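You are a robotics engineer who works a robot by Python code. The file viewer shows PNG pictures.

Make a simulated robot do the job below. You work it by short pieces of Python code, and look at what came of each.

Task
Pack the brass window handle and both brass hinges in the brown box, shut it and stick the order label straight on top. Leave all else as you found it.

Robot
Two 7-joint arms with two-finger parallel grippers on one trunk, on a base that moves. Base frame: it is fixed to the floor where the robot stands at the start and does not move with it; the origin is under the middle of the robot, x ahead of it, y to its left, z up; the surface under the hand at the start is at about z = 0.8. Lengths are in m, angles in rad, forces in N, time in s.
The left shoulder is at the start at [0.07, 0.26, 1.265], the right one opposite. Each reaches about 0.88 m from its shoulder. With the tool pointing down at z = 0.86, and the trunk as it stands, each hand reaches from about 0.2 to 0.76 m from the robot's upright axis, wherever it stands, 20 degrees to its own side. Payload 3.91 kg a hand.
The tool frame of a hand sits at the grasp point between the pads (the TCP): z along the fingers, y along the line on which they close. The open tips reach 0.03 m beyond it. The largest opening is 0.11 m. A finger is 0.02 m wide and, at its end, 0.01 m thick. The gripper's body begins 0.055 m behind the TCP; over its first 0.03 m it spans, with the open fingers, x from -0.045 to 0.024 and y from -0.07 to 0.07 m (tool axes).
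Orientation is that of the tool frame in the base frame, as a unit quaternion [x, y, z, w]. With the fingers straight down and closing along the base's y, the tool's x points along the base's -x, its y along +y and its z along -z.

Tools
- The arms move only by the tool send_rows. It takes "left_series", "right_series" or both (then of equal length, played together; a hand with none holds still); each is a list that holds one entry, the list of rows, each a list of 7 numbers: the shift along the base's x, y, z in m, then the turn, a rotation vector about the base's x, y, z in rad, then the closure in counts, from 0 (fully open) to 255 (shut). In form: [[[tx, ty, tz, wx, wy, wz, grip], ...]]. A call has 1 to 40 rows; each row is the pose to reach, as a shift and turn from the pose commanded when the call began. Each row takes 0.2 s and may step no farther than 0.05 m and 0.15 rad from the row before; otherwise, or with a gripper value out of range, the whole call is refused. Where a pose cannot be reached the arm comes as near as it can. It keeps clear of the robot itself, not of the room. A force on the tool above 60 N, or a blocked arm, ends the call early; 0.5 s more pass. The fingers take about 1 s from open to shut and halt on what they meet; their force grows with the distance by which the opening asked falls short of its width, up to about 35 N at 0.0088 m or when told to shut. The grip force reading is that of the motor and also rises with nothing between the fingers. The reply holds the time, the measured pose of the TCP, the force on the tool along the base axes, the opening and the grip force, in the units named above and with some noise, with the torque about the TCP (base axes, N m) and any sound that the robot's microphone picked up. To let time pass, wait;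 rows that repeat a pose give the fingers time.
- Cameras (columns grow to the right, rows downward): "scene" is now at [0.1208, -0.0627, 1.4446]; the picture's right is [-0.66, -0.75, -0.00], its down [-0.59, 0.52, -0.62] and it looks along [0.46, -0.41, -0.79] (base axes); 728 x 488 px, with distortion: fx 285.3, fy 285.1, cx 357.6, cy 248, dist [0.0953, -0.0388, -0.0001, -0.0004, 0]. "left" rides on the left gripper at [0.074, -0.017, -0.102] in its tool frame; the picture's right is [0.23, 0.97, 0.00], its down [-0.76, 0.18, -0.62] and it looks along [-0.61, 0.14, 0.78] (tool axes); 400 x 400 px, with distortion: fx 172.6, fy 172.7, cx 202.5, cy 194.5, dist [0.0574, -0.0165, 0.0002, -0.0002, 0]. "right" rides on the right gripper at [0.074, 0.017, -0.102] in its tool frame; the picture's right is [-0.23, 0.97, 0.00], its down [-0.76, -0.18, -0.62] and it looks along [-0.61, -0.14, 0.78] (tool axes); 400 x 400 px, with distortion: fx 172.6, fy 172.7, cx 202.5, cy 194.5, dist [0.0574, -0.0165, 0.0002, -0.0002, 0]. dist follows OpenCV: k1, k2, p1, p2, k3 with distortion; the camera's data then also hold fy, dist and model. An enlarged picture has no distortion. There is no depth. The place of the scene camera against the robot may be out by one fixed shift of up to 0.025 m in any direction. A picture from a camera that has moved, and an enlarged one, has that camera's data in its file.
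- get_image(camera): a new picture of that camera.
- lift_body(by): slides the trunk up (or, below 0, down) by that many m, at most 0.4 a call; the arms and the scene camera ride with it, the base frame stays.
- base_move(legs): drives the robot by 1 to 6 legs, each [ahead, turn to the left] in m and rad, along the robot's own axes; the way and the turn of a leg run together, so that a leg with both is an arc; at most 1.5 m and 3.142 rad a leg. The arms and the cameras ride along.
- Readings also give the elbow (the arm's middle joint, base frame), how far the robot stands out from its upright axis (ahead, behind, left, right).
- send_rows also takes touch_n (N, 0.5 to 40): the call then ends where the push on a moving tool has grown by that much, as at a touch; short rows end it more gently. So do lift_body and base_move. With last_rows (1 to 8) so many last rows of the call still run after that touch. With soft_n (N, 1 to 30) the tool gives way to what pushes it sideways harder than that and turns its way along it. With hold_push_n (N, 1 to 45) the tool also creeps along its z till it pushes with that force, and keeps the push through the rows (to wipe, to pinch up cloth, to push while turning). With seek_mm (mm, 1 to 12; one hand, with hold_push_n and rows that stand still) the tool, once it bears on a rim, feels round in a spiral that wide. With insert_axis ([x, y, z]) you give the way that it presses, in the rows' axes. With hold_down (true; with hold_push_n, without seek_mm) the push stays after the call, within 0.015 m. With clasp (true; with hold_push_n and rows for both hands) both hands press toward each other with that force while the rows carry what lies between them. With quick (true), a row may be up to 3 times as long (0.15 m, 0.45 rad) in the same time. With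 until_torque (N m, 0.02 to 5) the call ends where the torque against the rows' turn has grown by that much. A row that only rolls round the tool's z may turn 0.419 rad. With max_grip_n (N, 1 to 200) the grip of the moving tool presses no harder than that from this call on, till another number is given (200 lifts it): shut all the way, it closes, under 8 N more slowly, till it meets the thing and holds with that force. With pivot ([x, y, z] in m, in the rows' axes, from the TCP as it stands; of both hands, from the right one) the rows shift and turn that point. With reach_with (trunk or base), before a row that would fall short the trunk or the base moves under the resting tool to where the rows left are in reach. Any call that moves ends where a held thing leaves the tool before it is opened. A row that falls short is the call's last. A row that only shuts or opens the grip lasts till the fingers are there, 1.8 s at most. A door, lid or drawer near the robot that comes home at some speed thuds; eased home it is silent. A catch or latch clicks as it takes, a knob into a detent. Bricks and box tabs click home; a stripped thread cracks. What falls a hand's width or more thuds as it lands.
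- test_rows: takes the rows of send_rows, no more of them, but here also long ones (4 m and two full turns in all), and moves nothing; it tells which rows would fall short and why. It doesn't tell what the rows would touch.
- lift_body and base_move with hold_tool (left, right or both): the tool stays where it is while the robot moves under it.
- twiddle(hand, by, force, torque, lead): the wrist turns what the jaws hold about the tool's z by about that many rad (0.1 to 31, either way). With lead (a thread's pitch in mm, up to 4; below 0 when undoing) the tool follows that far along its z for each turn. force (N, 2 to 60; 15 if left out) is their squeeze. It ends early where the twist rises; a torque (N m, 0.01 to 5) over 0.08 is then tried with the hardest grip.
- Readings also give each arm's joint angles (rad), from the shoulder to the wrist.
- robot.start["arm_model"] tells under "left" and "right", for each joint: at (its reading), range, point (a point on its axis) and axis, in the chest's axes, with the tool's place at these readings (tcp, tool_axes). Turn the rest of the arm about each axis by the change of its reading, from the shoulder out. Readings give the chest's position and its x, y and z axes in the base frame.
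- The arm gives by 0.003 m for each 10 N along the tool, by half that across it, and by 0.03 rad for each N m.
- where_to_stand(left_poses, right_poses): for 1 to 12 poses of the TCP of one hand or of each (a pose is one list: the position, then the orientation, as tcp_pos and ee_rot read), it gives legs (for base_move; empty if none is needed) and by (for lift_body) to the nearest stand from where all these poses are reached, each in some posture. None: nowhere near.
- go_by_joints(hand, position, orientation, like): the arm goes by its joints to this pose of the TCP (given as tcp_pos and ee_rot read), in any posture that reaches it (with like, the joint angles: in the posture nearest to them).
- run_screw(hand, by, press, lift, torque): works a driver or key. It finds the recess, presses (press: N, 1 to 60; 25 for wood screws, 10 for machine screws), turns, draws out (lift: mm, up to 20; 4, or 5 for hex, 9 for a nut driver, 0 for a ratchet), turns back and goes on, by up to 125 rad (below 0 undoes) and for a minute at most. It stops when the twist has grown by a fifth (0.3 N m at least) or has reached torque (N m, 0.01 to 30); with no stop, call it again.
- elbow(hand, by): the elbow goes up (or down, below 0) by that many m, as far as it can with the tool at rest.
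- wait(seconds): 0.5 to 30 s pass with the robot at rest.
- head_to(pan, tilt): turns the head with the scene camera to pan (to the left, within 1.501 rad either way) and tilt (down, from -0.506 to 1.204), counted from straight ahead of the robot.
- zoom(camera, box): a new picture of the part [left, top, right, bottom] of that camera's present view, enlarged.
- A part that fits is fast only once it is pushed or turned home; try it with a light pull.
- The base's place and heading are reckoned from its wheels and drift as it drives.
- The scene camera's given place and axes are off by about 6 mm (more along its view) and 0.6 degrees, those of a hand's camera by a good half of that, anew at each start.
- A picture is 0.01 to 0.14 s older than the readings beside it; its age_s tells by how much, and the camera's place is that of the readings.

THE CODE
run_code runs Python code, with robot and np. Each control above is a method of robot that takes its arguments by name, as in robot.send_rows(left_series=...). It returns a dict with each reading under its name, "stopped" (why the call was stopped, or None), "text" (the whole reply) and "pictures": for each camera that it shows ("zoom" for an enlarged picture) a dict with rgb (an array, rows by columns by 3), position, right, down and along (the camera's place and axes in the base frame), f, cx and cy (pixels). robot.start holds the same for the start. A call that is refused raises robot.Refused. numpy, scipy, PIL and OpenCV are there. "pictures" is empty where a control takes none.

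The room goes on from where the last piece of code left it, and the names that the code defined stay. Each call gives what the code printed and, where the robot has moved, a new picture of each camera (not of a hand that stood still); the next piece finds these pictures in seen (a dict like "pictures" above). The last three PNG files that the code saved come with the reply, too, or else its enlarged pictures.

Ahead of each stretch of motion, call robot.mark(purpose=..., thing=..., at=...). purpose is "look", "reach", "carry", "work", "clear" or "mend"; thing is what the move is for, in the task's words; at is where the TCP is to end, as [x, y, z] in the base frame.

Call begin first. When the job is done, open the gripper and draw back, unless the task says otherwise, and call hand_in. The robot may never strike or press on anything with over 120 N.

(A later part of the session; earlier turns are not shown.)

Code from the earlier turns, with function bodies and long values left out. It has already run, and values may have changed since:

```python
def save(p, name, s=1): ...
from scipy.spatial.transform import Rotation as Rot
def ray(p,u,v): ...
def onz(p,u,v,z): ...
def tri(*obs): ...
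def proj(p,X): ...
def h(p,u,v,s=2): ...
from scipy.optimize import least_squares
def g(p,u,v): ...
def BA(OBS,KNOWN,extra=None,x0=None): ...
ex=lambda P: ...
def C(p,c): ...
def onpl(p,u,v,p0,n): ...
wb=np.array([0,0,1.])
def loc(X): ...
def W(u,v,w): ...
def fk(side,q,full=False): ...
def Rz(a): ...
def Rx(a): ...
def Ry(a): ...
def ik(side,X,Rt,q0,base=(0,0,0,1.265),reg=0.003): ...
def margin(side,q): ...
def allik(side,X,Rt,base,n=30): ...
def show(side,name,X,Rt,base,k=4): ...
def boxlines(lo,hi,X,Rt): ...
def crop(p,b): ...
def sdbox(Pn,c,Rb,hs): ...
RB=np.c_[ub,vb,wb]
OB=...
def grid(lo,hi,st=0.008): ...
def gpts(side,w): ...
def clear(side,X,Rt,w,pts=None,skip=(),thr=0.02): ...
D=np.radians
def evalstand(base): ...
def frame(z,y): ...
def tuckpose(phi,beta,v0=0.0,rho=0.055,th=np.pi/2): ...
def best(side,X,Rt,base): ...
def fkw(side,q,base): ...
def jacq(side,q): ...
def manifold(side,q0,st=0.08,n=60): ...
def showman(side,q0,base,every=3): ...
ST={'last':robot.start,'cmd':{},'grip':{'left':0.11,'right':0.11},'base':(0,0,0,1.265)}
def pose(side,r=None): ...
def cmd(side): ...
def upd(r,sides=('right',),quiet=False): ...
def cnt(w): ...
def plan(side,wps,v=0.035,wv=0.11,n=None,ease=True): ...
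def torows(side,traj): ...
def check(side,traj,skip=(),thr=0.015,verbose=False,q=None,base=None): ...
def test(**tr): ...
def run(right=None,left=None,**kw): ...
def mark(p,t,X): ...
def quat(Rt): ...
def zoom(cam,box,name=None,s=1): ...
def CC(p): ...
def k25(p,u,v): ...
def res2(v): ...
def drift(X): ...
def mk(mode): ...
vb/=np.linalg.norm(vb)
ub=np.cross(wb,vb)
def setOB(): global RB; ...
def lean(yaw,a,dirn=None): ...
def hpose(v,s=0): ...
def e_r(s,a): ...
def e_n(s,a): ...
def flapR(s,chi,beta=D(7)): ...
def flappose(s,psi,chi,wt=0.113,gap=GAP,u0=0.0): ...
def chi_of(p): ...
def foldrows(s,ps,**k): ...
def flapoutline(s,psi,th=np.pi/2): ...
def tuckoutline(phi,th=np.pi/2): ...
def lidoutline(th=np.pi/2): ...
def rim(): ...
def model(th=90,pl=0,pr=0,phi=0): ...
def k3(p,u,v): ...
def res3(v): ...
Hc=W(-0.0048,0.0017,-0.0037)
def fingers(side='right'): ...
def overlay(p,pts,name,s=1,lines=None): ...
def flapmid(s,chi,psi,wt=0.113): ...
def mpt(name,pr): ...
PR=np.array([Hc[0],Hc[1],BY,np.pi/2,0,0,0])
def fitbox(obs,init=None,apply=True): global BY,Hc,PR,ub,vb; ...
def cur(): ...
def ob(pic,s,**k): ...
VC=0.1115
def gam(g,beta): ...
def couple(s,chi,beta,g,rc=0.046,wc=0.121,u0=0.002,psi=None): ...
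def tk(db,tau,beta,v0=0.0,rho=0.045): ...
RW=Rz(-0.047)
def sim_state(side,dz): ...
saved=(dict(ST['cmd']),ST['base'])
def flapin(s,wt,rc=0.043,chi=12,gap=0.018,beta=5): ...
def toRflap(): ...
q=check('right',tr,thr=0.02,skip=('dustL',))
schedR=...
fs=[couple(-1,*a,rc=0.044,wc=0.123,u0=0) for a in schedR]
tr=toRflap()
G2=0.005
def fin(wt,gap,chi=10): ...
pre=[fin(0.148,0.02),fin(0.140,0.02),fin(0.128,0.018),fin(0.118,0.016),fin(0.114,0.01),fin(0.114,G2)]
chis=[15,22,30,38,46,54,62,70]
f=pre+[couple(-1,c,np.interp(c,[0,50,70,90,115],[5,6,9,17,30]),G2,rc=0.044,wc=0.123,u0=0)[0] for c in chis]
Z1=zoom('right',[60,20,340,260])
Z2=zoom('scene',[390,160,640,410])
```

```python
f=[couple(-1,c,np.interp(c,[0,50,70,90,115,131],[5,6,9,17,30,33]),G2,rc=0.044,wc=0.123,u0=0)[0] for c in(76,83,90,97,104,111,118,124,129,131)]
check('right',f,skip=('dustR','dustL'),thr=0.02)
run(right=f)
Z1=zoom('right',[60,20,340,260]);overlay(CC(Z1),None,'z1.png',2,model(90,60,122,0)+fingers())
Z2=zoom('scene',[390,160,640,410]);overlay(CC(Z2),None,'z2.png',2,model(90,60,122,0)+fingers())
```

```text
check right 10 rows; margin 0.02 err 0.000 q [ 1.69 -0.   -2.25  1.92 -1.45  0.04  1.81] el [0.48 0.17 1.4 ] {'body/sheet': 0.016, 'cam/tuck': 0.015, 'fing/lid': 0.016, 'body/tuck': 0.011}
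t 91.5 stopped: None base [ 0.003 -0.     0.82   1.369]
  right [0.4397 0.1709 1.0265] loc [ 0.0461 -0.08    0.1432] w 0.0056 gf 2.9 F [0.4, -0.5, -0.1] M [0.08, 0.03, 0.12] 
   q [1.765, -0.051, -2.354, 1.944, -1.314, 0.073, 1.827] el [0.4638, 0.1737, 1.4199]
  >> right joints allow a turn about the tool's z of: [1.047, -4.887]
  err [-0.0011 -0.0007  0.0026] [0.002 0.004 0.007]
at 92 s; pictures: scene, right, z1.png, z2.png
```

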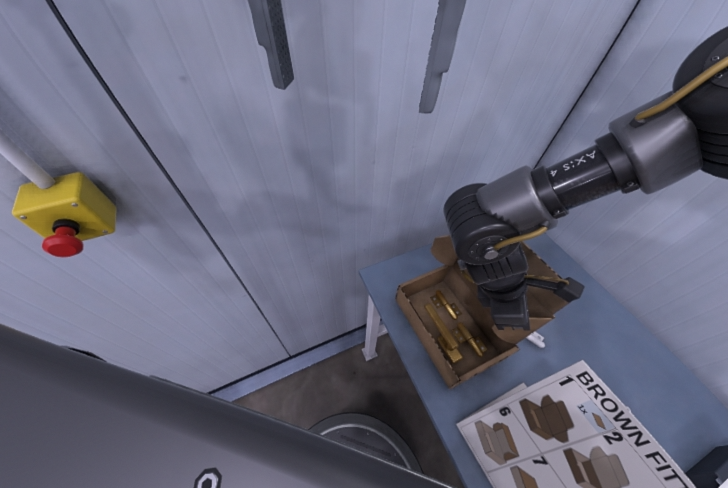

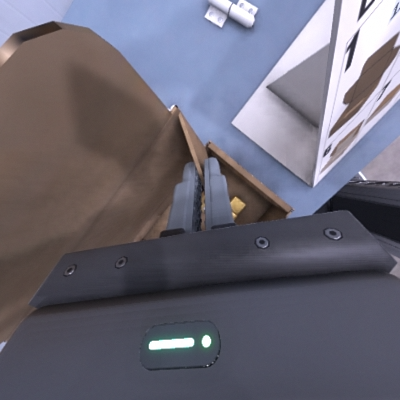

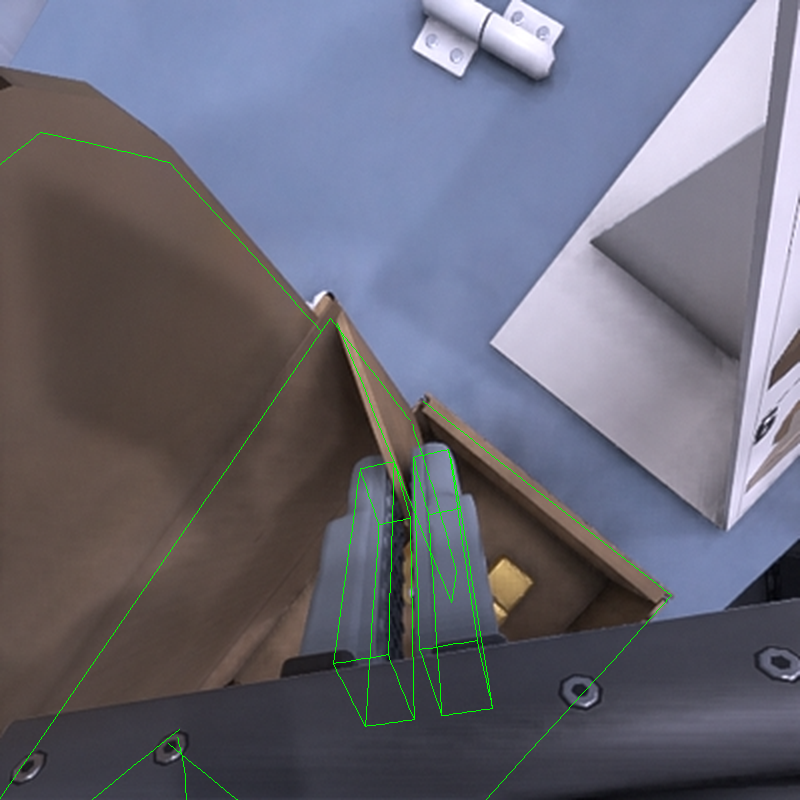

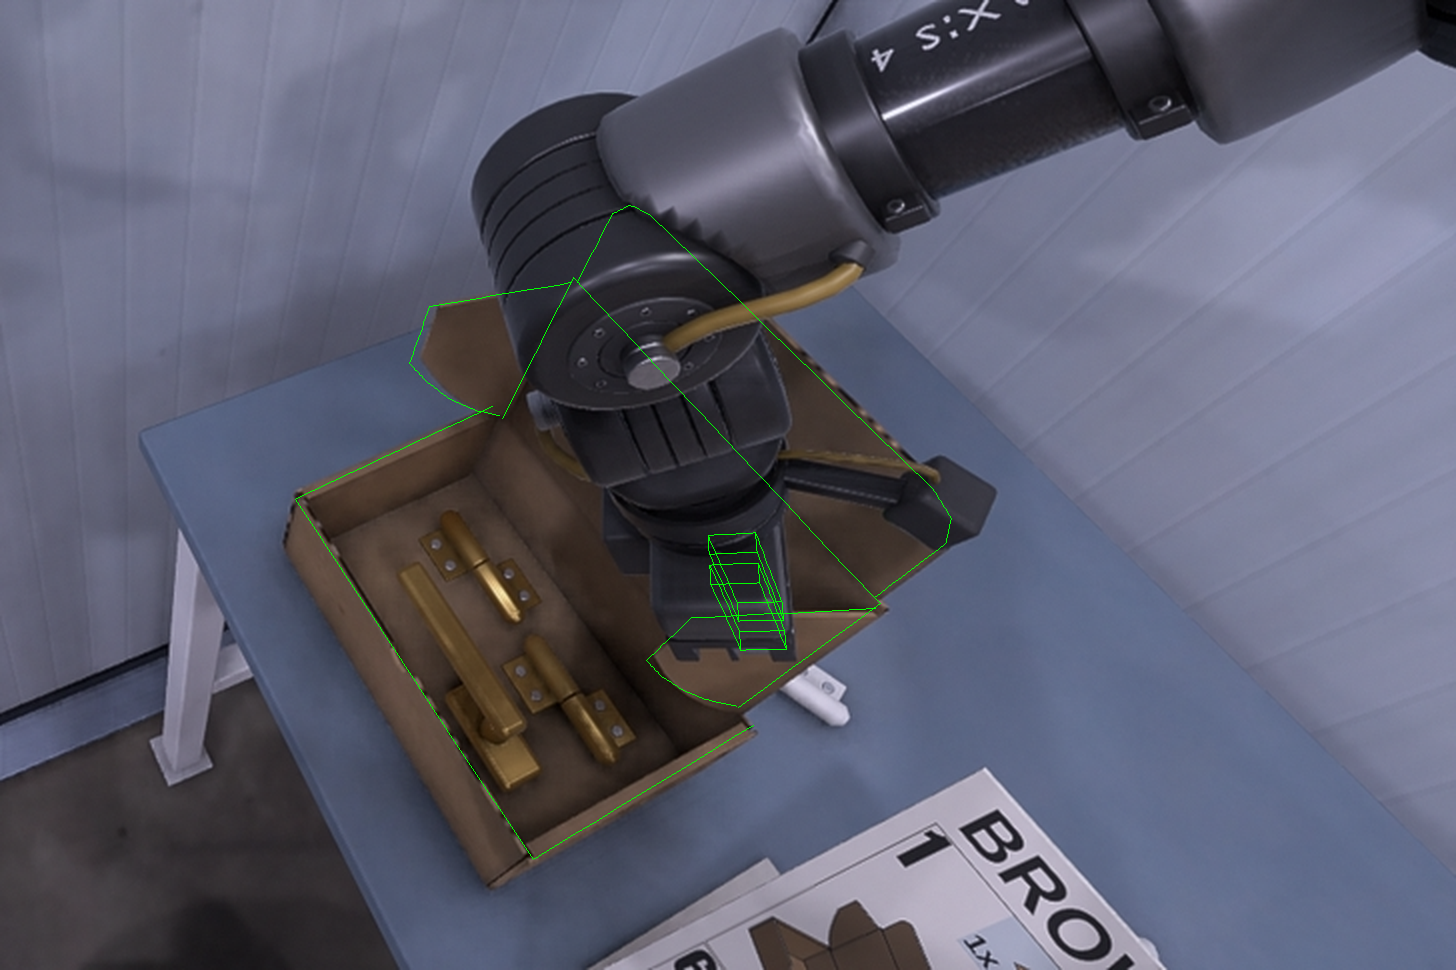

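```python
def tuckp(db,tau,gap=0.004,beta=30,v0=0.03,rho=0.045,lead=0.0,out=0.0):
    th=np.pi/2+D(db);a=np.pi/2-D(tau);et=np.cos(a)*ub+np.sin(a)*wb
    Cn=W(0.1535*np.cos(th),v0,0.1535*np.sin(th))+(rho+0.016)*et
    a-=D(lead);e2=np.cos(a)*ub+np.sin(a)*wb;en=np.sin(a)*ub-np.cos(a)*wb
    back=np.cos(D(beta))*e2-np.sin(D(beta))*vb
    return Cn+(0.03-0.016/np.cos(D(beta))+out)*back,frame(-back,en),gap
rel=[couple(-1,c,b,g_,rc=0.045,wc=w_,u0=0,psi=p)[0] for c,b,g_,p,w_ in[(129,32,0.014,114,0.123),(126,30,0.024,104,0.123),(124,28,0.032,93,0.123),(122,26,0.036,84,0.125),(122,24,0.036,80,0.138),(123,22,0.036,80,0.165)]]
q=check('right',rel,skip=('dustR','dustL'),thr=0.02)
sv=(dict(ST['cmd']),dict(ST['grip']));ST['cmd']['right']=rel[-1][:2];ST['grip']['right']=0.036
app=plan('right',[(W(0.05,-0.07,0.265),lean(D(118),D(24),(ub-vb)/2**.5),0.03),tuckp(0.8,-0.8,0.026,out=0.058),tuckp(0.8,-0.8,0.024,out=0.048)],v=0.03)
ST['cmd'],ST['grip']=sv
q=check('right',app,q=q,skip=('dustR','dustL'),thr=0.02,verbose=True)
fold=[tuckp(0.8,-0.8,0.02,out=o) for o in(0.03,0.01,0)]+[tuckp(56*t,62*t,lead=min(4,40*t)) for t in np.linspace(0.1,1,10)]
q=check('right',fold,q=q,skip=('dustR','dustL','lid','tuck'),thr=0.02,verbose=True)
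back=[tuckp(db,tau,g_,lead=ld) for db,tau,g_,ld in[(48,54,0.004,3),(40,46,0.004,3),(32,38,0.004,3),(24,35,0.01,-2),(16,41,0.016,-10),(8,49,0.024,-18),(0,57,0.03,-26)]]+[tuckp(0,57,0.03,lead=-26,out=0.05)]
check('right',back,q=q,skip=('dustR','dustL','lid','tuck'),thr=0.02,verbose=True)
test(right=rel+app+fold)
```

```text
check right 6 rows; margin 0.16 err 0.000 q [ 1.9   0.14 -2.29  2.26 -1.23 -0.05  1.8 ] el [0.51 0.12 1.47] {'fing/lid': 0.017, 'body/tuck': 0.017, 'fing/tuck': 0.016}
   [0.435 0.137 1.073] [ 1.91  0.16 -2.28  2.29 -1.22 -0.07  1.83] 0.0 {'fing/tuck': 0.016}
   [0.435 0.141 1.085] [ 1.95  0.19 -2.26  2.34 -1.21 -0.12  1.9 ] 0.0 {'fing/tuck': 0.016}
   [0.435 0.146 1.1  ] [ 1.98  0.23 -2.24  2.4  -1.19 -0.18  1.99] 0.0 {'fing/tuck': 0.016}
   [0.435 0.151 1.113] [ 2.02  0.26 -2.22  2.44 -1.18 -0.24  2.08] 0.0 {'fing/tuck': 0.015}
   [0.435 0.158 1.125] [ 2.05  0.29 -2.21  2.47 -1.17 -0.29  2.16] 0.0 {'fing/tuck': 0.015}
   [0.435 0.164 1.135] [ 2.07  0.31 -2.2   2.49 -1.15 -0.33  2.23] 0.0 {'fing/tuck': 0.015}
   [0.436 0.172 1.143] [ 2.16  0.26 -2.32  2.49 -0.99 -0.38  2.28] 0.0 {'fing/tuck': 0.018}
   [0.436 0.179 1.148] [ 2.17  0.27 -2.32  2.49 -0.98 -0.4   2.34] 0.0 {}
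   [0.438 0.187 1.15 ] [ 2.17  0.3  -2.31  2.47 -0.96 -0.4   2.37] 0.0 {}
   [0.446 0.196 1.152] [ 2.16  0.39 -2.3   2.43 -0.91 -0.38  2.34] 0.0 {'fing/tuck': 0.018}
   [0.457 0.205 1.154] [ 2.15  0.5  -2.29  2.38 -0.84 -0.34  2.29] 0.0 {'fing/tuck': 0.015}
   [0.469 0.215 1.156] [ 2.12  0.59 -2.27  2.32 -0.77 -0.29  2.24] 0.0 {'fing/tuck': 0.014}
   [0.48  0.226 1.157] [ 2.09  0.66 -2.26  2.25 -0.71 -0.24  2.21] 0.0 {'fing/tuck': 0.016}
   [0.487 0.238 1.158] [ 2.07  0.69 -2.25  2.2  -0.66 -0.2   2.2 ] 0.0 {'fing/tuck': 0.017}
   [0.489 0.247 1.158] [ 2.06  0.68 -2.24  2.17 -0.65 -0.18  2.2 ] 0.0 {'fing/tuck': 0.016}
   [0.489 0.252 1.149] [ 2.03  0.66 -2.24  2.16 -0.64 -0.2   2.19] 0.0 {'fing/tuck': 0.009}
check right 16 rows; margin 0.02 err 0.000 q [ 2.03  0.66 -2.24  2.16 -0.64 -0.2   2.19] el [ 0.59 -0.06  1.49] {'fing/tuck': 0.009}
   [0.488 0.261 1.134] [ 1.99  0.64 -2.24  2.12 -0.62 -0.22  2.17] 0.0 {}
   [0.488 0.271 1.116] [ 1.94  0.61 -2.25  2.08 -0.59 -0.24  2.15] 0.0 {}
   [0.488 0.276 1.108] [ 1.92  0.6  -2.25  2.06 -0.58 -0.25  2.14] 0.0 {}
   [0.491 0.276 1.107] [ 1.94  0.51 -2.28  2.12 -0.67 -0.45  2.2 ] 0.0 {}
   [0.499 0.276 1.103] [ 1.94  0.46 -2.3   2.13 -0.71 -0.55  2.22] 0.0 {}
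   [0.506 0.276 1.097] [ 1.93  0.4  -2.33  2.14 -0.77 -0.66  2.26] 0.0 {}
   [0.513 0.276 1.089] [ 1.91  0.34 -2.37  2.13 -0.84 -0.76  2.32] 0.0 {}
   [0.52  0.276 1.079] [ 1.88  0.26 -2.41  2.12 -0.92 -0.87  2.41] 0.0 {}
   [0.526 0.276 1.067] [ 1.83  0.17 -2.45  2.09 -1.05 -0.96  2.53] 0.0 {}
   [0.532 0.276 1.053] [ 1.76  0.08 -2.51  2.04 -1.21 -1.03  2.71] 0.0 {}
   [0.538 0.276 1.038] [ 1.66 -0.   -2.55  1.96 -1.43 -1.08  2.9 ] 0.0 {}
   [0.544 0.276 1.02 ] [ 1.59  0.01 -2.55  1.85 -1.45 -1.15  2.82] 0.015 {}
   [0.549 0.276 1.002] [ 1.5   0.02 -2.55  1.72 -1.45 -1.23  2.73] 0.028 {}
check right 13 rows; margin 0.02 err 0.028 q [ 1.5   0.02 -2.55  1.72 -1.45 -1.23  2.73] el [0.49 0.15 1.32] {}
   [0.541 0.276 1.027] [ 1.62  0.   -2.55  1.9  -1.45 -1.12  2.86] 0.008 {}
   [0.532 0.276 1.05 ] [ 1.72  0.08 -2.47  2.02 -1.32 -1.05  2.76] 0.0 {}
   [0.522 0.276 1.069] [ 1.8   0.2  -2.38  2.1  -1.13 -0.96  2.54] 0.0 {}
   [0.507 0.276 1.082] [ 1.84  0.3  -2.31  2.14 -1.02 -0.85  2.43] 0.0 {}
   [0.482 0.276 1.085] [ 1.85  0.24 -2.3   2.18 -1.07 -0.83  2.56] 0.0 {}
   [0.455 0.275 1.084] [ 1.86  0.12 -2.31  2.22 -1.16 -0.83  2.76] 0.0 {}
   [0.428 0.275 1.079] [ 1.85  0.   -2.32  2.25 -1.24 -0.83  2.95] 0.0 {}
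   [0.406 0.25  1.116] [ 2.14 -0.18 -2.55  2.38 -0.85 -0.78  2.98] 0.016 {}
check right 8 rows; margin 0.02 err 0.016 q [ 2.14 -0.18 -2.55  2.38 -0.85 -0.78  2.98] el [0.4  0.17 1.55] {}
right hand would fall short: row 34, 35 (row 34: joint 3, 5 at its end (1 is at the shoulder); short by 0.012 m and 0.087 rad; another posture of the arm reaches the last pose; with reach_with the robot looks for a place from which the rows are in reach)
at 92 s; pictures: scene
```

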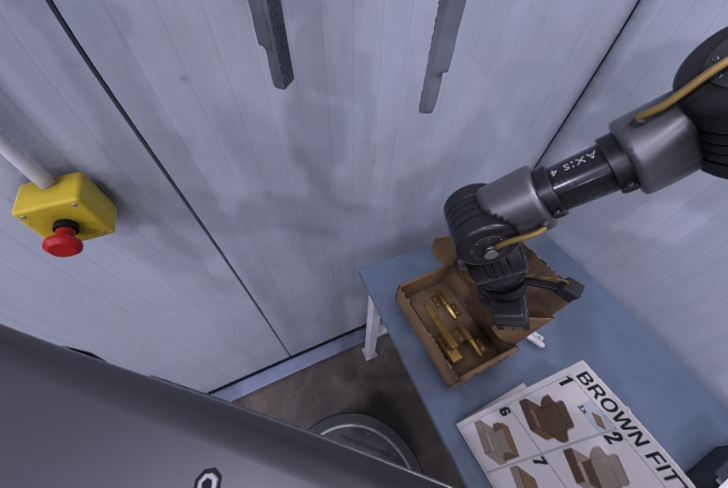

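```python
q0=np.array([2.03,0.66,-2.24,2.16,-0.64,-0.2,2.19])
for beta,v0,dbf,tf in[(36,0.03,58,58),(40,0.03,58,58),(45,0.03,58,58),(40,0.03,62,55),(36,0.015,60,56),(30,0.03,65,50)]:
    print('--',beta,v0,dbf,tf)
    fold=[tuckp(0.8,-0.8,0.02,beta,v0,out=o) for o in(0.05,0.02,0)]+[tuckp(dbf*t,tf*t,0.004,beta,v0,lead=min(4,40*t)) for t in np.linspace(0.1,1,10)]
    check('right',fold,q=q0,skip=('dustR','dustL','lid','tuck'),thr=0.03)
    sv=(dict(ST['cmd']),dict(ST['grip']));ST['cmd']['right']=rel[-1][:2];ST['grip']['right']=0.036
    app=plan('right',[(W(0.045,-0.055,0.255),lean(D(115),D(26),(ub-vb*1.3)/1.64),0.03),tuckp(0.8,-0.8,0.026,beta,v0,out=0.062)],v=0.035)
    ST['cmd'],ST['grip']=sv
    test(right=rel+app+fold)
```

```text
-- 36 0.03 58 58
check right 13 rows; margin 0.17 err 0.000 q [ 1.44  0.31 -2.31  1.86 -1.06 -1.5   2.09] el [0.56 0.07 1.3 ] {}
every row is in reach
-- 40 0.03 58 58
check right 13 rows; margin 0.02 err 0.005 q [ 1.53  0.17 -2.55  1.86 -1.06 -1.48  2.35] el [0.53 0.11 1.33] {}
every row is in reach
-- 45 0.03 58 58
check right 13 rows; margin 0.02 err 0.000 q [ 1.25  0.47 -2.55  1.81  1.37 -1.16 -0.1 ] el [0.57 0.   1.24] {'fore/sheet': -0.039, 'wrist/sheet': 0.017}
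every row is in reach
-- 40 0.03 62 55
check right 13 rows; margin 0.02 err 0.001 q [ 1.32  0.47 -2.55  1.83  1.13 -1.28  0.15] el [0.58 0.01 1.26] {'fore/sheet': -0.033, 'wrist/sheet': 0.029}
every row is in reach
-- 36 0.015 60 56
check right 13 rows; margin 0.12 err 0.000 q [ 1.51  0.33 -2.44  1.91 -0.78 -1.47  1.96] el [0.56 0.07 1.32] {'wrist/sheet': 0.026}
every row is in reach
-- 30 0.03 65 50
check right 13 rows; margin 0.10 err 0.000 q [ 1.55  0.21 -2.45  1.82 -1.08 -1.22  2.34] el [0.54 0.11 1.34] {}
every row is in reach
at 92 s; pictures: scene
```

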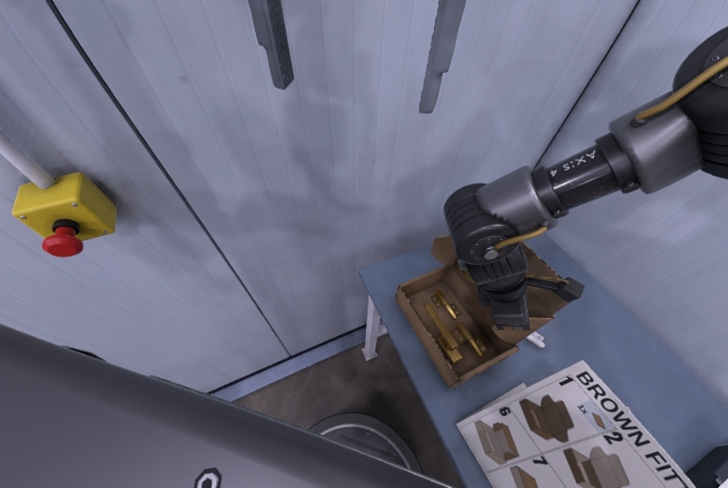

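```python
BT=32
mark('clear','right side flap of the brown box',rel[-1][0])
run(right=rel)
mark('reach','tuck flap of the brown box',tuckp(0,0,beta=BT)[0])
app=plan('right',[(W(0.05,-0.06,0.26),lean(D(116),D(25),(ub-vb*1.1)/1.487),0.03),tuckp(0.8,-0.8,0.026,BT,out=0.064),tuckp(0.8,-0.8,0.024,BT,out=0.05)],v=0.035)
check('right',app,skip=('dustR','dustL'),thr=0.02)
run(right=app)
Z1=zoom('right',[100,60,300,260]);overlay(CC(Z1),None,'z1.png',2,model(90.8,60,60,0)+fingers())
Z2=zoom('scene',[390,160,640,410]);overlay(CC(Z2),None,'z2.png',2,model(90.8,60,60,0)+fingers())
Z3=zoom('left',[0,20,200,220]);overlay(CC(Z3),None,'z3.png',2.5,model(90.8,60,60,0)+fingers())
```

```text
t 93.3 stopped: None base [ 0.003 -0.     0.82   1.369]
  right [0.4337 0.1347 1.07  ] loc [ 0.0525 -0.1161  0.1867] w 0.0356 gf 0.1 F [0.0, 0.3, 0.8] M [0.01, 0.02, -0.02] 
   q [1.897, 0.15, -2.274, 2.267, -1.237, -0.049, 1.799] el [0.5121, 0.1154, 1.473]
  >> right joints allow a turn about the tool's z of: [1.222, -4.712]
  err [-0.0016 -0.0011  0.0022] [0.001 0.    0.   ]
check right 16 rows; margin 0.04 err 0.000 q [ 1.91  0.75 -2.06  2.17 -0.76 -0.24  2.15] el [ 0.61 -0.08  1.46] {'fing/tuck': 0.009}
t 97.0 stopped: None base [ 0.003 -0.     0.82   1.369]
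  right [0.4883 0.2492 1.1505] loc [-0.0033 -0.0022  0.2672] w 0.0246 gf 0.0 F [0.0, -0.5, 0.5] M [-0.02, -0.01, -0.01] 
   q [1.915, 0.749, -2.059, 2.171, -0.752, -0.239, 2.138] el [0.6024, -0.0817, 1.4553]
  >> right joints allow a turn about the tool's z of: [0.873, -5.061]
  err [-0.0004  0.0002  0.0009] [ 0.005 -0.004  0.001]
at 97 s; pictures: scene, right, z1.png, z2.png, z3.png
```

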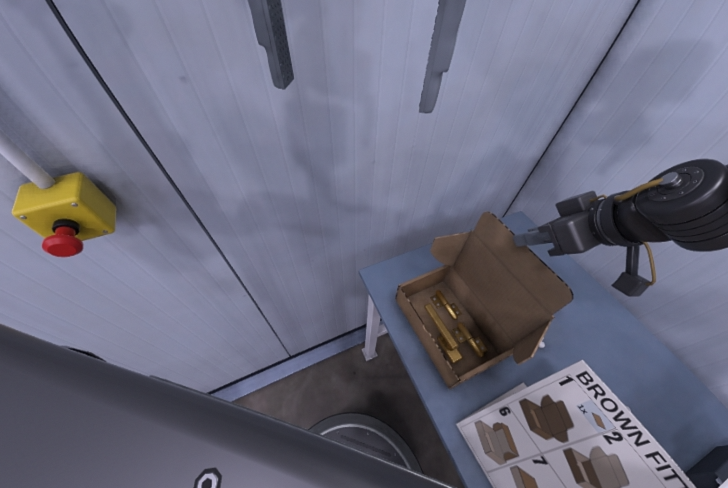

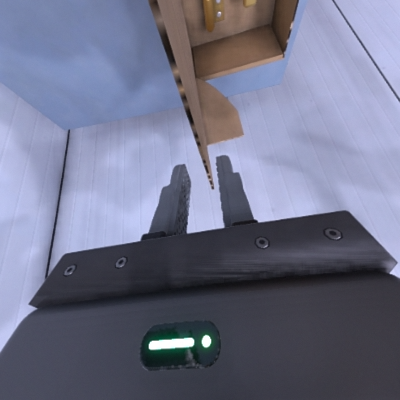

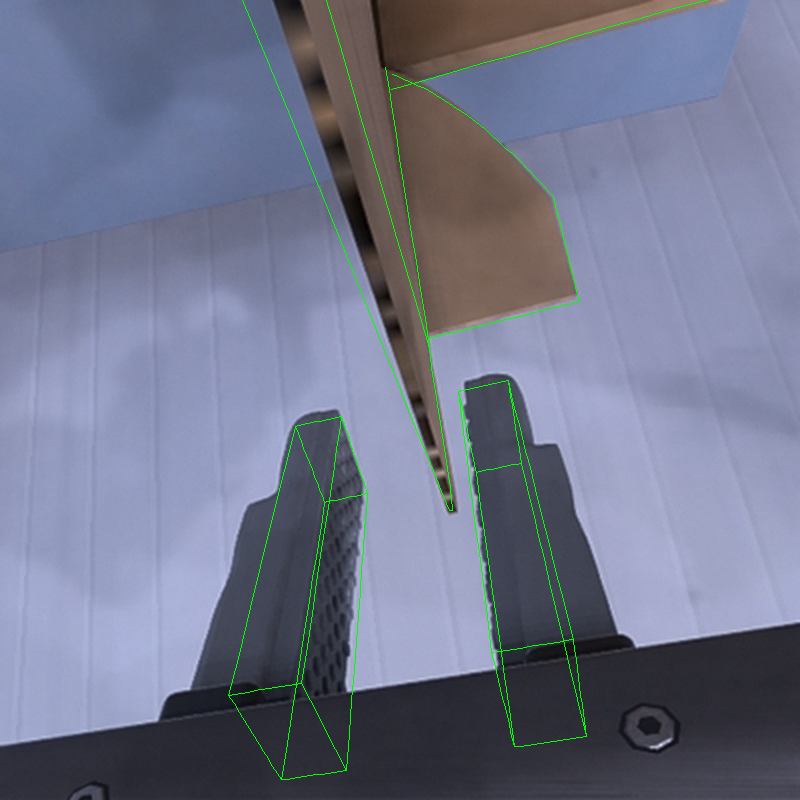

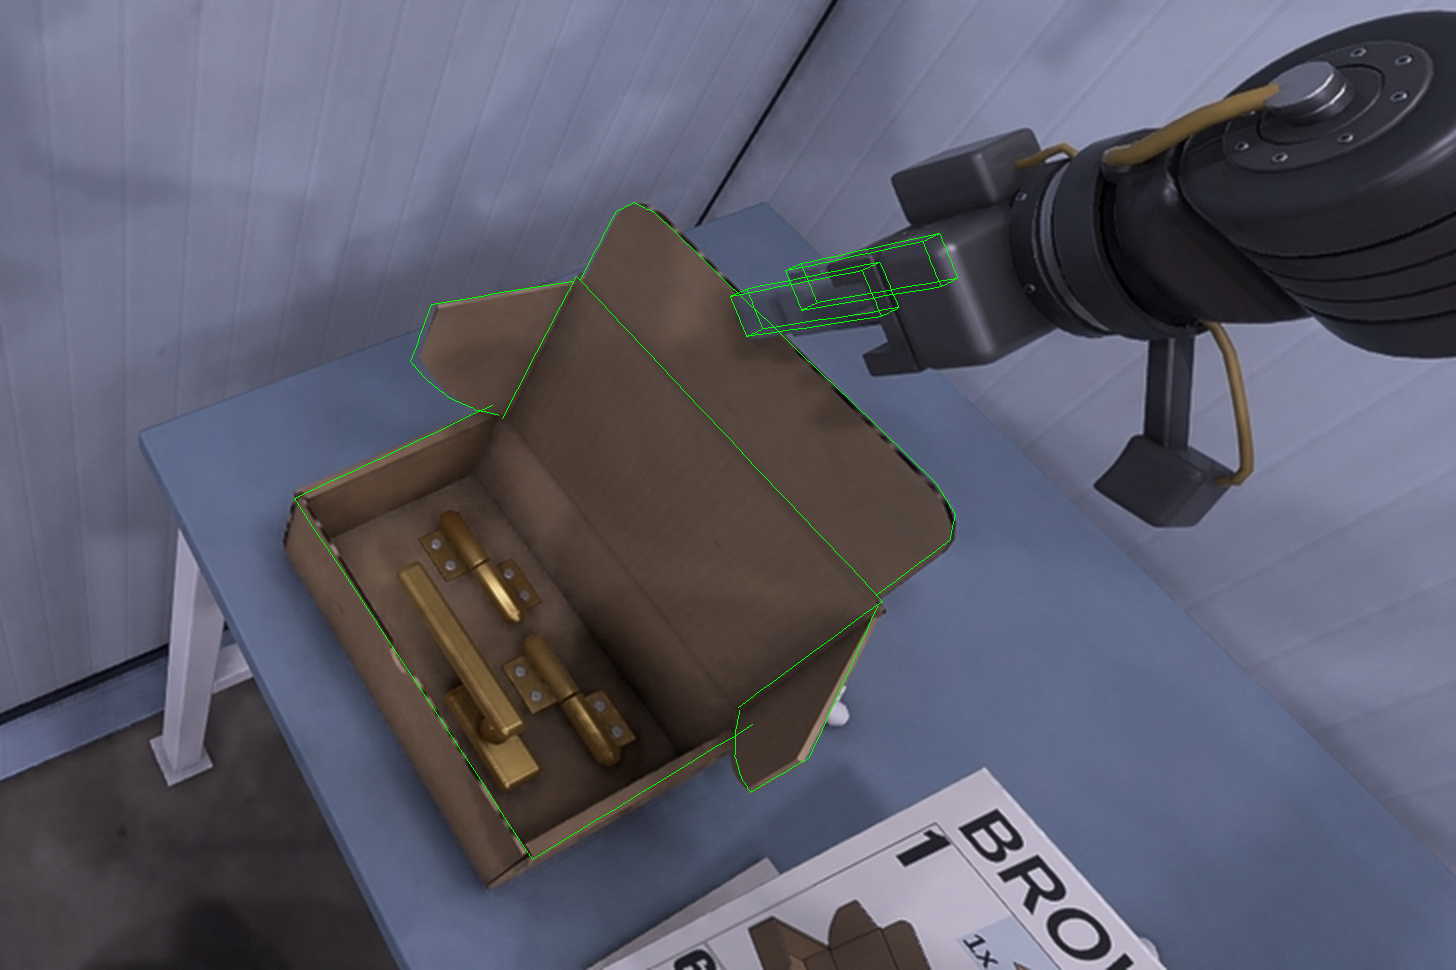

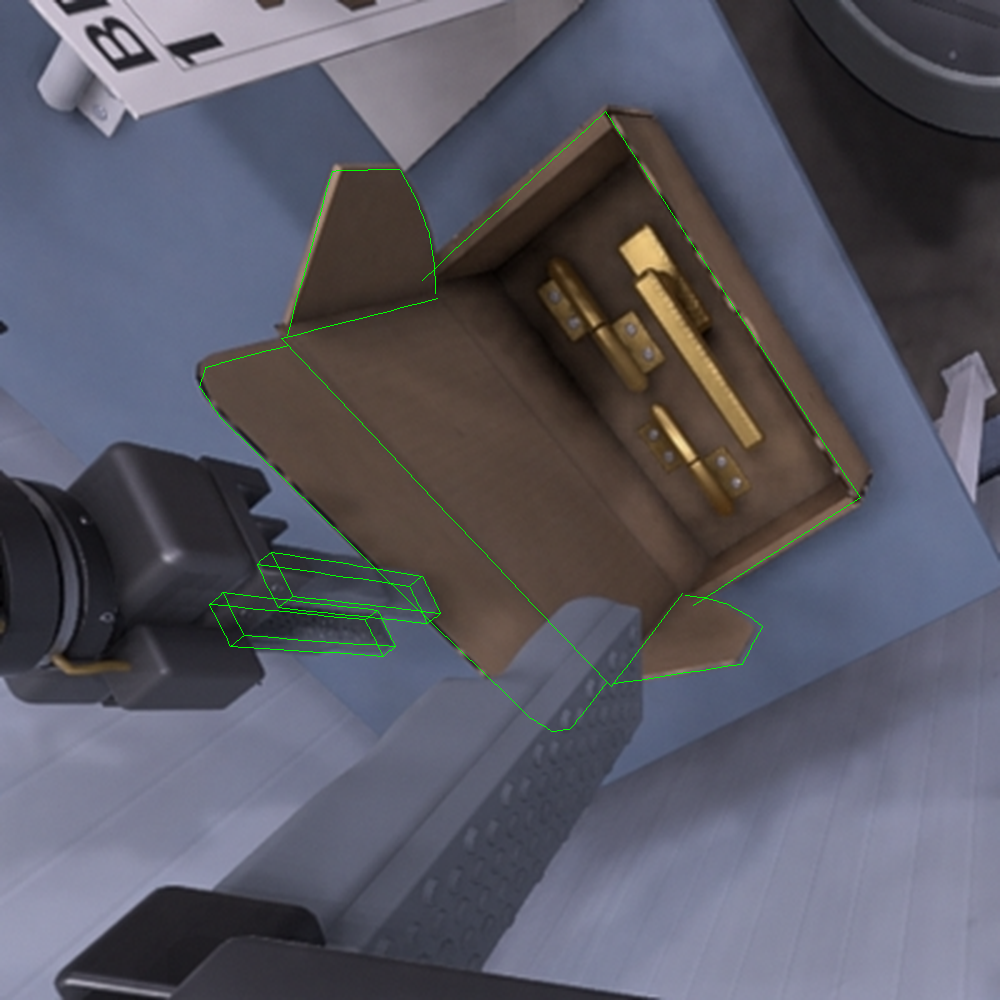

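```python
DBF,TF=63,53
def tfold(t): return tuckp(DBF*t,TF*t,0.004,BT,lead=min(4,40*t))
f=[tuckp(0.3,-0.3,g_,BT,out=o) for o,g_ in((0.04,0.024),(0.022,0.024),(0.006,0.02),(0,0.01),(0,0.004))]+[tfold(t) for t in(0.04,0.11,0.19,0.27,0.35,0.41)]
check('right',f,skip=('dustR','dustL','lid','tuck'),thr=0.02)
mark('work','tuck flap of the brown box',tfold(1)[0])
run(right=f)
m=model(90+DBF*.41,58,60,(DBF+TF)*.41)
Z2=zoom('scene',[390,160,640,410]);overlay(CC(Z2),None,'z2.png',2,m+fingers())
Z3=zoom('left',[0,20,200,220]);overlay(CC(Z3),None,'z3.png',2.5,m+fingers())
```

```text
check right 11 rows; margin 0.35 err 0.000 q [ 1.79  0.52 -2.19  2.1  -0.84 -0.75  2.1 ] el [0.59 0.01 1.43] {}
t 100.4 stopped: None base [ 0.003 -0.     0.82   1.367]
  right [0.5236 0.2742 1.0928] loc [-0.0389  0.0225  0.2095] w 0.0047 gf 4.1 F [-1.8, 0.2, 5.3] M [0.04, 0.12, -0.01] 
   q [1.806, 0.534, -2.178, 2.115, -0.845, -0.749, 2.091] el [0.5897, 0.0027, 1.4269]
  >> right joints allow a turn about the tool's z of: [0.873, -5.061]
  err [-0.0013 -0.0017  0.0062] [ 0.01  -0.001  0.001]
at 100 s; pictures: scene, right, z2.png, z3.png
```

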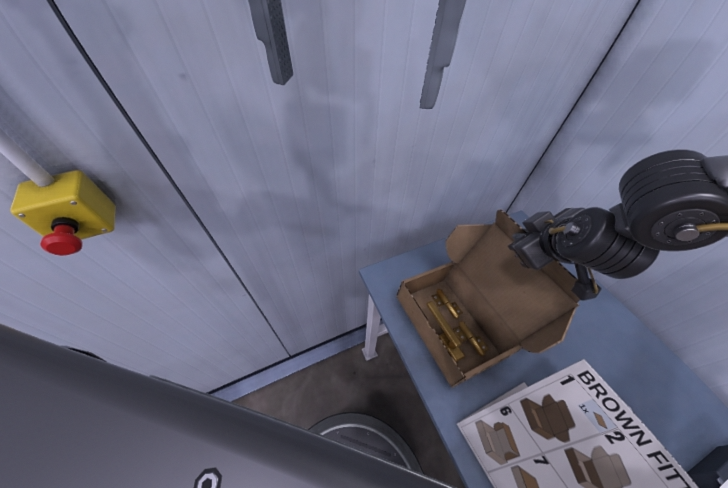

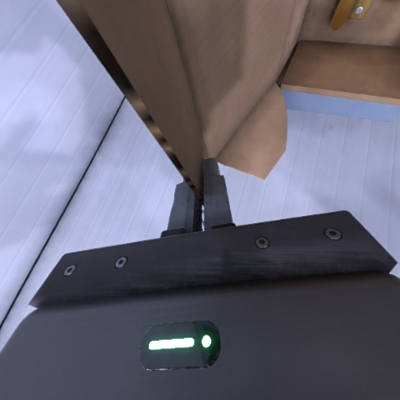

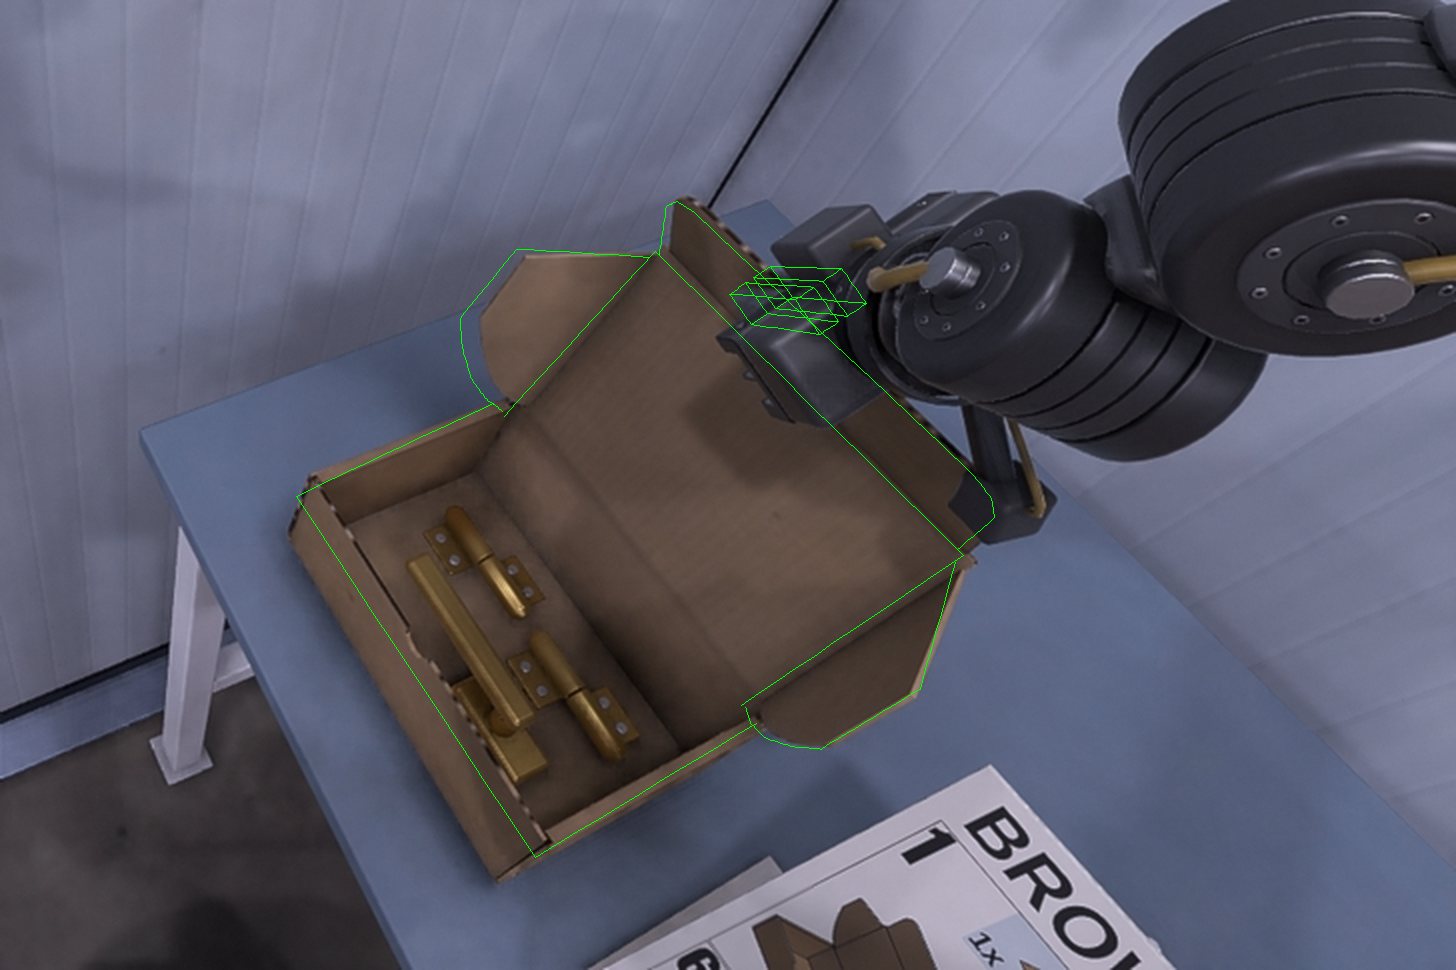

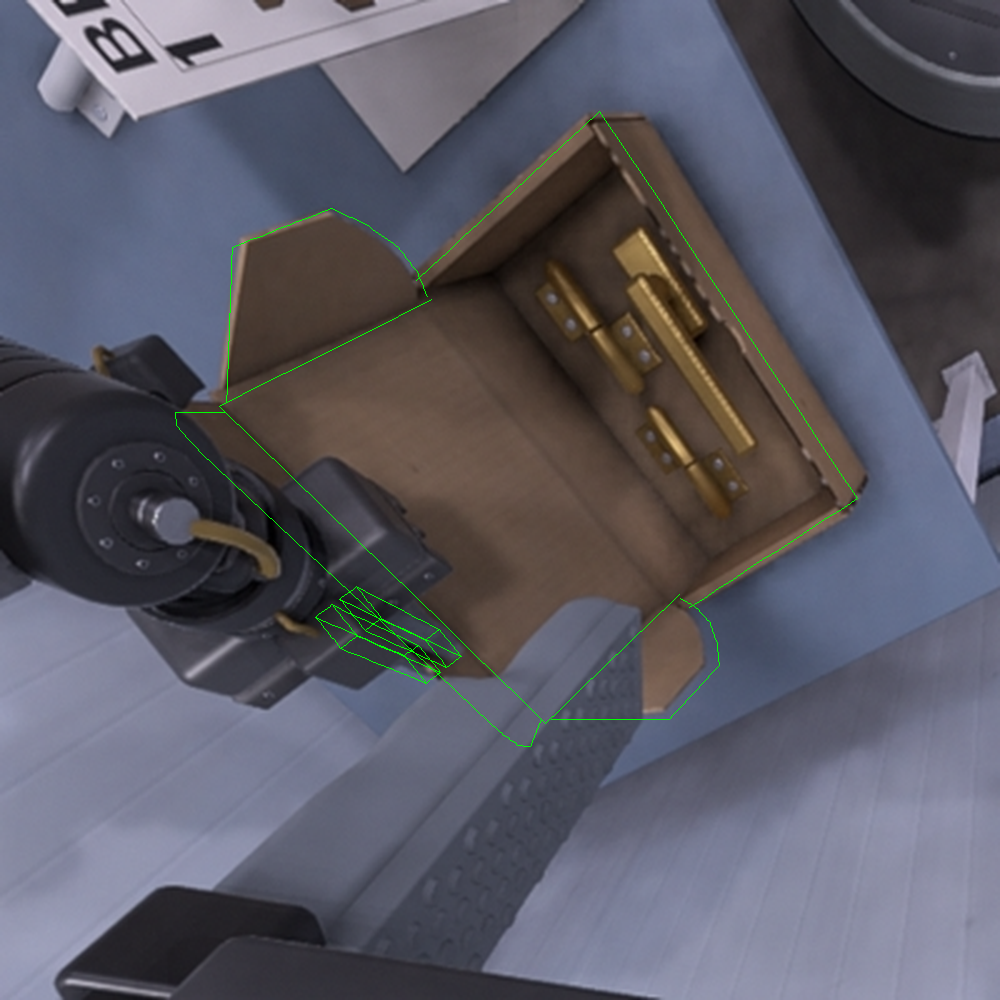

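```python
def fitpitch(obs,p0):
    def pt(n,p):
        X=mpt(n,p[:7]);u=np.array([-np.cos(p[2]),-np.sin(p[2]),0]);v=np.cross(u,wb)
        piv=np.array([p[0],p[1],0.8005])-0.002*u
        return piv+Rot.from_rotvec(np.cross(u,wb)*p[7]).as_matrix()@(X-piv)
    def f(p):
        r=[]
        for n,pic,u,v in obs:
            o,d=ray(CC(pic),u,v);r+=list(np.cross(pt(n,p)-o,d)/0.001)
        return np.r_[r,(p-p0)/np.array([.05,.05,.3,1,1,1,1,1])]
    s=least_squares(f,p0,loss='soft_l1');p=s.x
    print(loc(np.array([p[0],p[1],Hc[2]]))[:2],'yaw %.1f th %.1f pl %.1f pr %.1f phi %.1f pitch %.1f'%tuple(np.degrees(p[2:])),dict(zip([o[0] for o in obs],np.linalg.norm(s.fun[:-8].reshape(-1,3),axis=1).round(1).tolist())))
fitpitch(ob(Z2,2,s1=(440,538),s2=(454,560),s3=(513,569),s4=(528,592),s5=(526,667),s8=(620,728),FRbot=(499,880),FLtop=(310,477),FRtop=(550,846),lidR=(976,562),Rtip=(916,696),Rlow=(826,748),Ltip=(526,256),Llow=(481,320),tuckL=(686,197))+ob(Z3,2.5,s1=(733,484),s8=(552,299),s5=(629,332),FRtop=(587,117),FLtop=(851,514),lidR=(213,398),Rtip=(244,238),Rlow=(331,211),Llow=(702,661)),np.r_[PR[:3],D(112),D(58),D(58),D(45),D(3)])
print(ST['last']['text'])
```

```text
[ 0.0008 -0.002 ] yaw -0.7 th 107.7 pl 63.2 pr 60.6 phi 46.4 pitch 5.4 {'s1': 2.7, 's2': 0.2, 's3': 1.4, 's4': 0.9, 's5': 17.0, 's8': 2.1, 'FRbot': 2.4, 'FLtop': 3.7, 'FRtop': 1.3, 'lidR': 1.9, 'Rtip': 5.5, 'Rlow': 3.1, 'Ltip': 1.4, 'Llow': 5.2, 'tuckL': 11.0}
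t: 100.4
left_tcp_pos: [0.1776, 0.3251, 1.4494]
left_ee_rot: [-0.397, 0.918, -0.001, 0.0]
left_ft_force: [0.0, -0.7, -0.3]
left_moment: [-0.01, 0.02, -0.01]
left_width: 0.11
left_grasp_force: 0.0
left_joint angles: [2.674, 0.265, -1.803, 1.929, -1.211, 1.018, -2.983]
left_elbow: [-0.0741, 0.404, 1.6983]
right_tcp_pos: [0.5236, 0.2742, 1.0928]
right_ee_rot: [0.708, -0.615, -0.043, -0.345]
right_ft_force: [-1.8, 0.2, 5.3]
right_moment: [0.04, 0.12, -0.01]
right_width: 0.0047
right_grasp_force: 4.1
right_joint angles: [1.806, 0.534, -2.178, 2.115, -0.845, -0.749, 2.091]
right_elbow: [0.5897, 0.0027, 1.4269]
right joints allow a turn about the tool's z of: [0.873, -5.061]
trunk travel left (down, up): [-0.879, 0.061]
robot x, y, heading: [0.0026, -0.0002, 0.82]
stands out: [0.59, 0.284, 0.393, 0.508]
chest position: [-0.0014, -0.0003, 1.3667]
chest axes: [[0.6843, 0.7292, 0.0003], [-0.7292, 0.6843, -0.0003], [-0.0004, -0.0001, 1.0]]
head pan, tilt: [0.302, 0.949]
at 100 s; pictures: none, as the robot has not moved
```

```python
def tipcorner(Rt,gap):  # rear finger's lowest pad corner, from the TCP
    return Rt@np.array([0.01,-gap/2,0.03])
X,Rt,_=tuckp(15,50,0.004,BT,lead=4);c=loc(X+tipcorner(Rt,0.0047))
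print('y axis',RB.T@Rt[:,1],'corner',c,'rho',np.hypot(c[0]+0.1535*np.sin(D(15)),c[2]-0.1535*np.cos(D(15))))
def push(th,phi,tau,gap,rho=0.040,beta=BT,vc=None):
    Rt=tuckp(0,tau,beta=beta)[1];a=D(th-phi);et=np.cos(a)*ub+np.sin(a)*wb;no=-np.sin(a)*ub+np.cos(a)*wb
    Cn=W(0.1535*np.cos(D(th)),c[1] if vc is None else vc,0.1535*np.sin(D(th)))+rho*et+0.0013*no
    return Cn-tipcorner(Rt,gap),Rt,gap
for tmax in(45,50,54):
    f1=[tuckp(db,tau,0.004,BT,lead=4) for db,tau in[(21,25),(17,30),(15,36),(15,42),(15,(42+tmax)/2),(15,tmax)]]
    p0=15+tmax
    f2=[push(th,ph,ta,g_) for th,ph,ta,g_ in[(104,p0+4,tmax+3,0.012),(103,p0+12,tmax+1,0.024),(102,p0+22,tmax-2,0.036),(101,p0+32,tmax-5,0.046),(100,p0+42,tmax-8,0.046),(100,110,tmax-11,0.046),(100,119,tmax-14,0.046)]]
    print(tmax);check('right',f1+f2,skip=('dustR','dustL','lid','tuck'),thr=0.03,verbose=(tmax==50));test(right=f1+f2)
```

```text
y axis [ 0.5878 -0.     -0.809 ] corner [-0.0116  0.0315  0.1769] rho 0.04009994519862393
45
check right 13 rows; margin 0.02 err 0.021 q [ 1.67  0.12 -2.25  2.17 -1.3  -0.98  2.8 ] el [0.51 0.14 1.38] {}
right hand would fall short: row 5, 6, 7, 8, 9, 10 (row 5: joint 5, 7 at its end (1 is at the shoulder); short by 0.004 m and 0.052 rad; another posture of the arm reaches the last pose; with reach_with the robot looks for a place from which the rows are in reach)
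50
   [0.509 0.276 1.09 ] [ 1.81  0.43 -2.2   2.15 -0.96 -0.82  2.26] 0.0 {}
   [0.494 0.276 1.091] [ 1.83  0.28 -2.25  2.19 -1.13 -0.9   2.52] 0.0 {}
   [0.483 0.275 1.088] [ 1.82  0.09 -2.34  2.21 -1.34 -0.95  2.85] 0.0 {}
   [0.477 0.275 1.083] [ 1.8  -0.02 -2.41  2.18 -1.45 -0.96  2.98] 0.01 {}
   [0.473 0.275 1.08 ] [ 1.8  -0.06 -2.45  2.14 -1.45 -0.95  2.98] 0.022 {}
   [0.47  0.275 1.076] [ 1.79 -0.12 -2.49  2.11 -1.45 -0.94  2.98] 0.034 {}
   [0.462 0.275 1.07 ] [ 1.78 -0.12 -2.48  2.1  -1.45 -0.94  2.98] 0.036 {}
   [0.452 0.275 1.062] [ 1.76 -0.11 -2.46  2.1  -1.45 -0.94  2.98] 0.035 {}
   [0.443 0.275 1.052] [ 1.73 -0.09 -2.43  2.1  -1.45 -0.95  2.98] 0.032 {}
   [0.436 0.275 1.044] [ 1.7  -0.07 -2.4   2.11 -1.45 -0.96  2.98] 0.027 {}
   [0.434 0.275 1.038] [ 1.68 -0.05 -2.37  2.12 -1.45 -0.98  2.98] 0.02 {}
   [0.435 0.275 1.038] [ 1.67 -0.01 -2.34  2.14 -1.45 -0.98  2.98] 0.012 {}
   [0.436 0.275 1.034] [ 1.65  0.02 -2.31  2.15 -1.45 -1.    2.98] 0.003 {}
check right 13 rows; margin 0.02 err 0.036 q [ 1.65  0.02 -2.31  2.15 -1.45 -1.    2.98] el [0.49 0.16 1.38] {}
right hand would fall short: row 5, 6, 7, 8, 9, 10, 11, 12 (row 5: joint 5, 7 at its end (1 is at the shoulder); short by 0.007 m and 0.087 rad; another posture of the arm reaches the last pose; with reach_with the robot looks for a place from which the rows are in reach)
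54
check right 13 rows; margin 0.02 err 0.047 q [ 1.65 -0.03 -2.35  2.12 -1.45 -1.    2.98] el [0.48 0.17 1.38] {}
right hand would fall short: row 5, 6, 7, 8, 9, 10, 11, 12, 13 (row 5: joint 5, 7 at its end (1 is at the shoulder); short by 0.009 m and 0.122 rad; another posture of the arm reaches the last pose; with reach_with the robot looks for a place from which the rows are in reach)
at 100 s; pictures: scene
```

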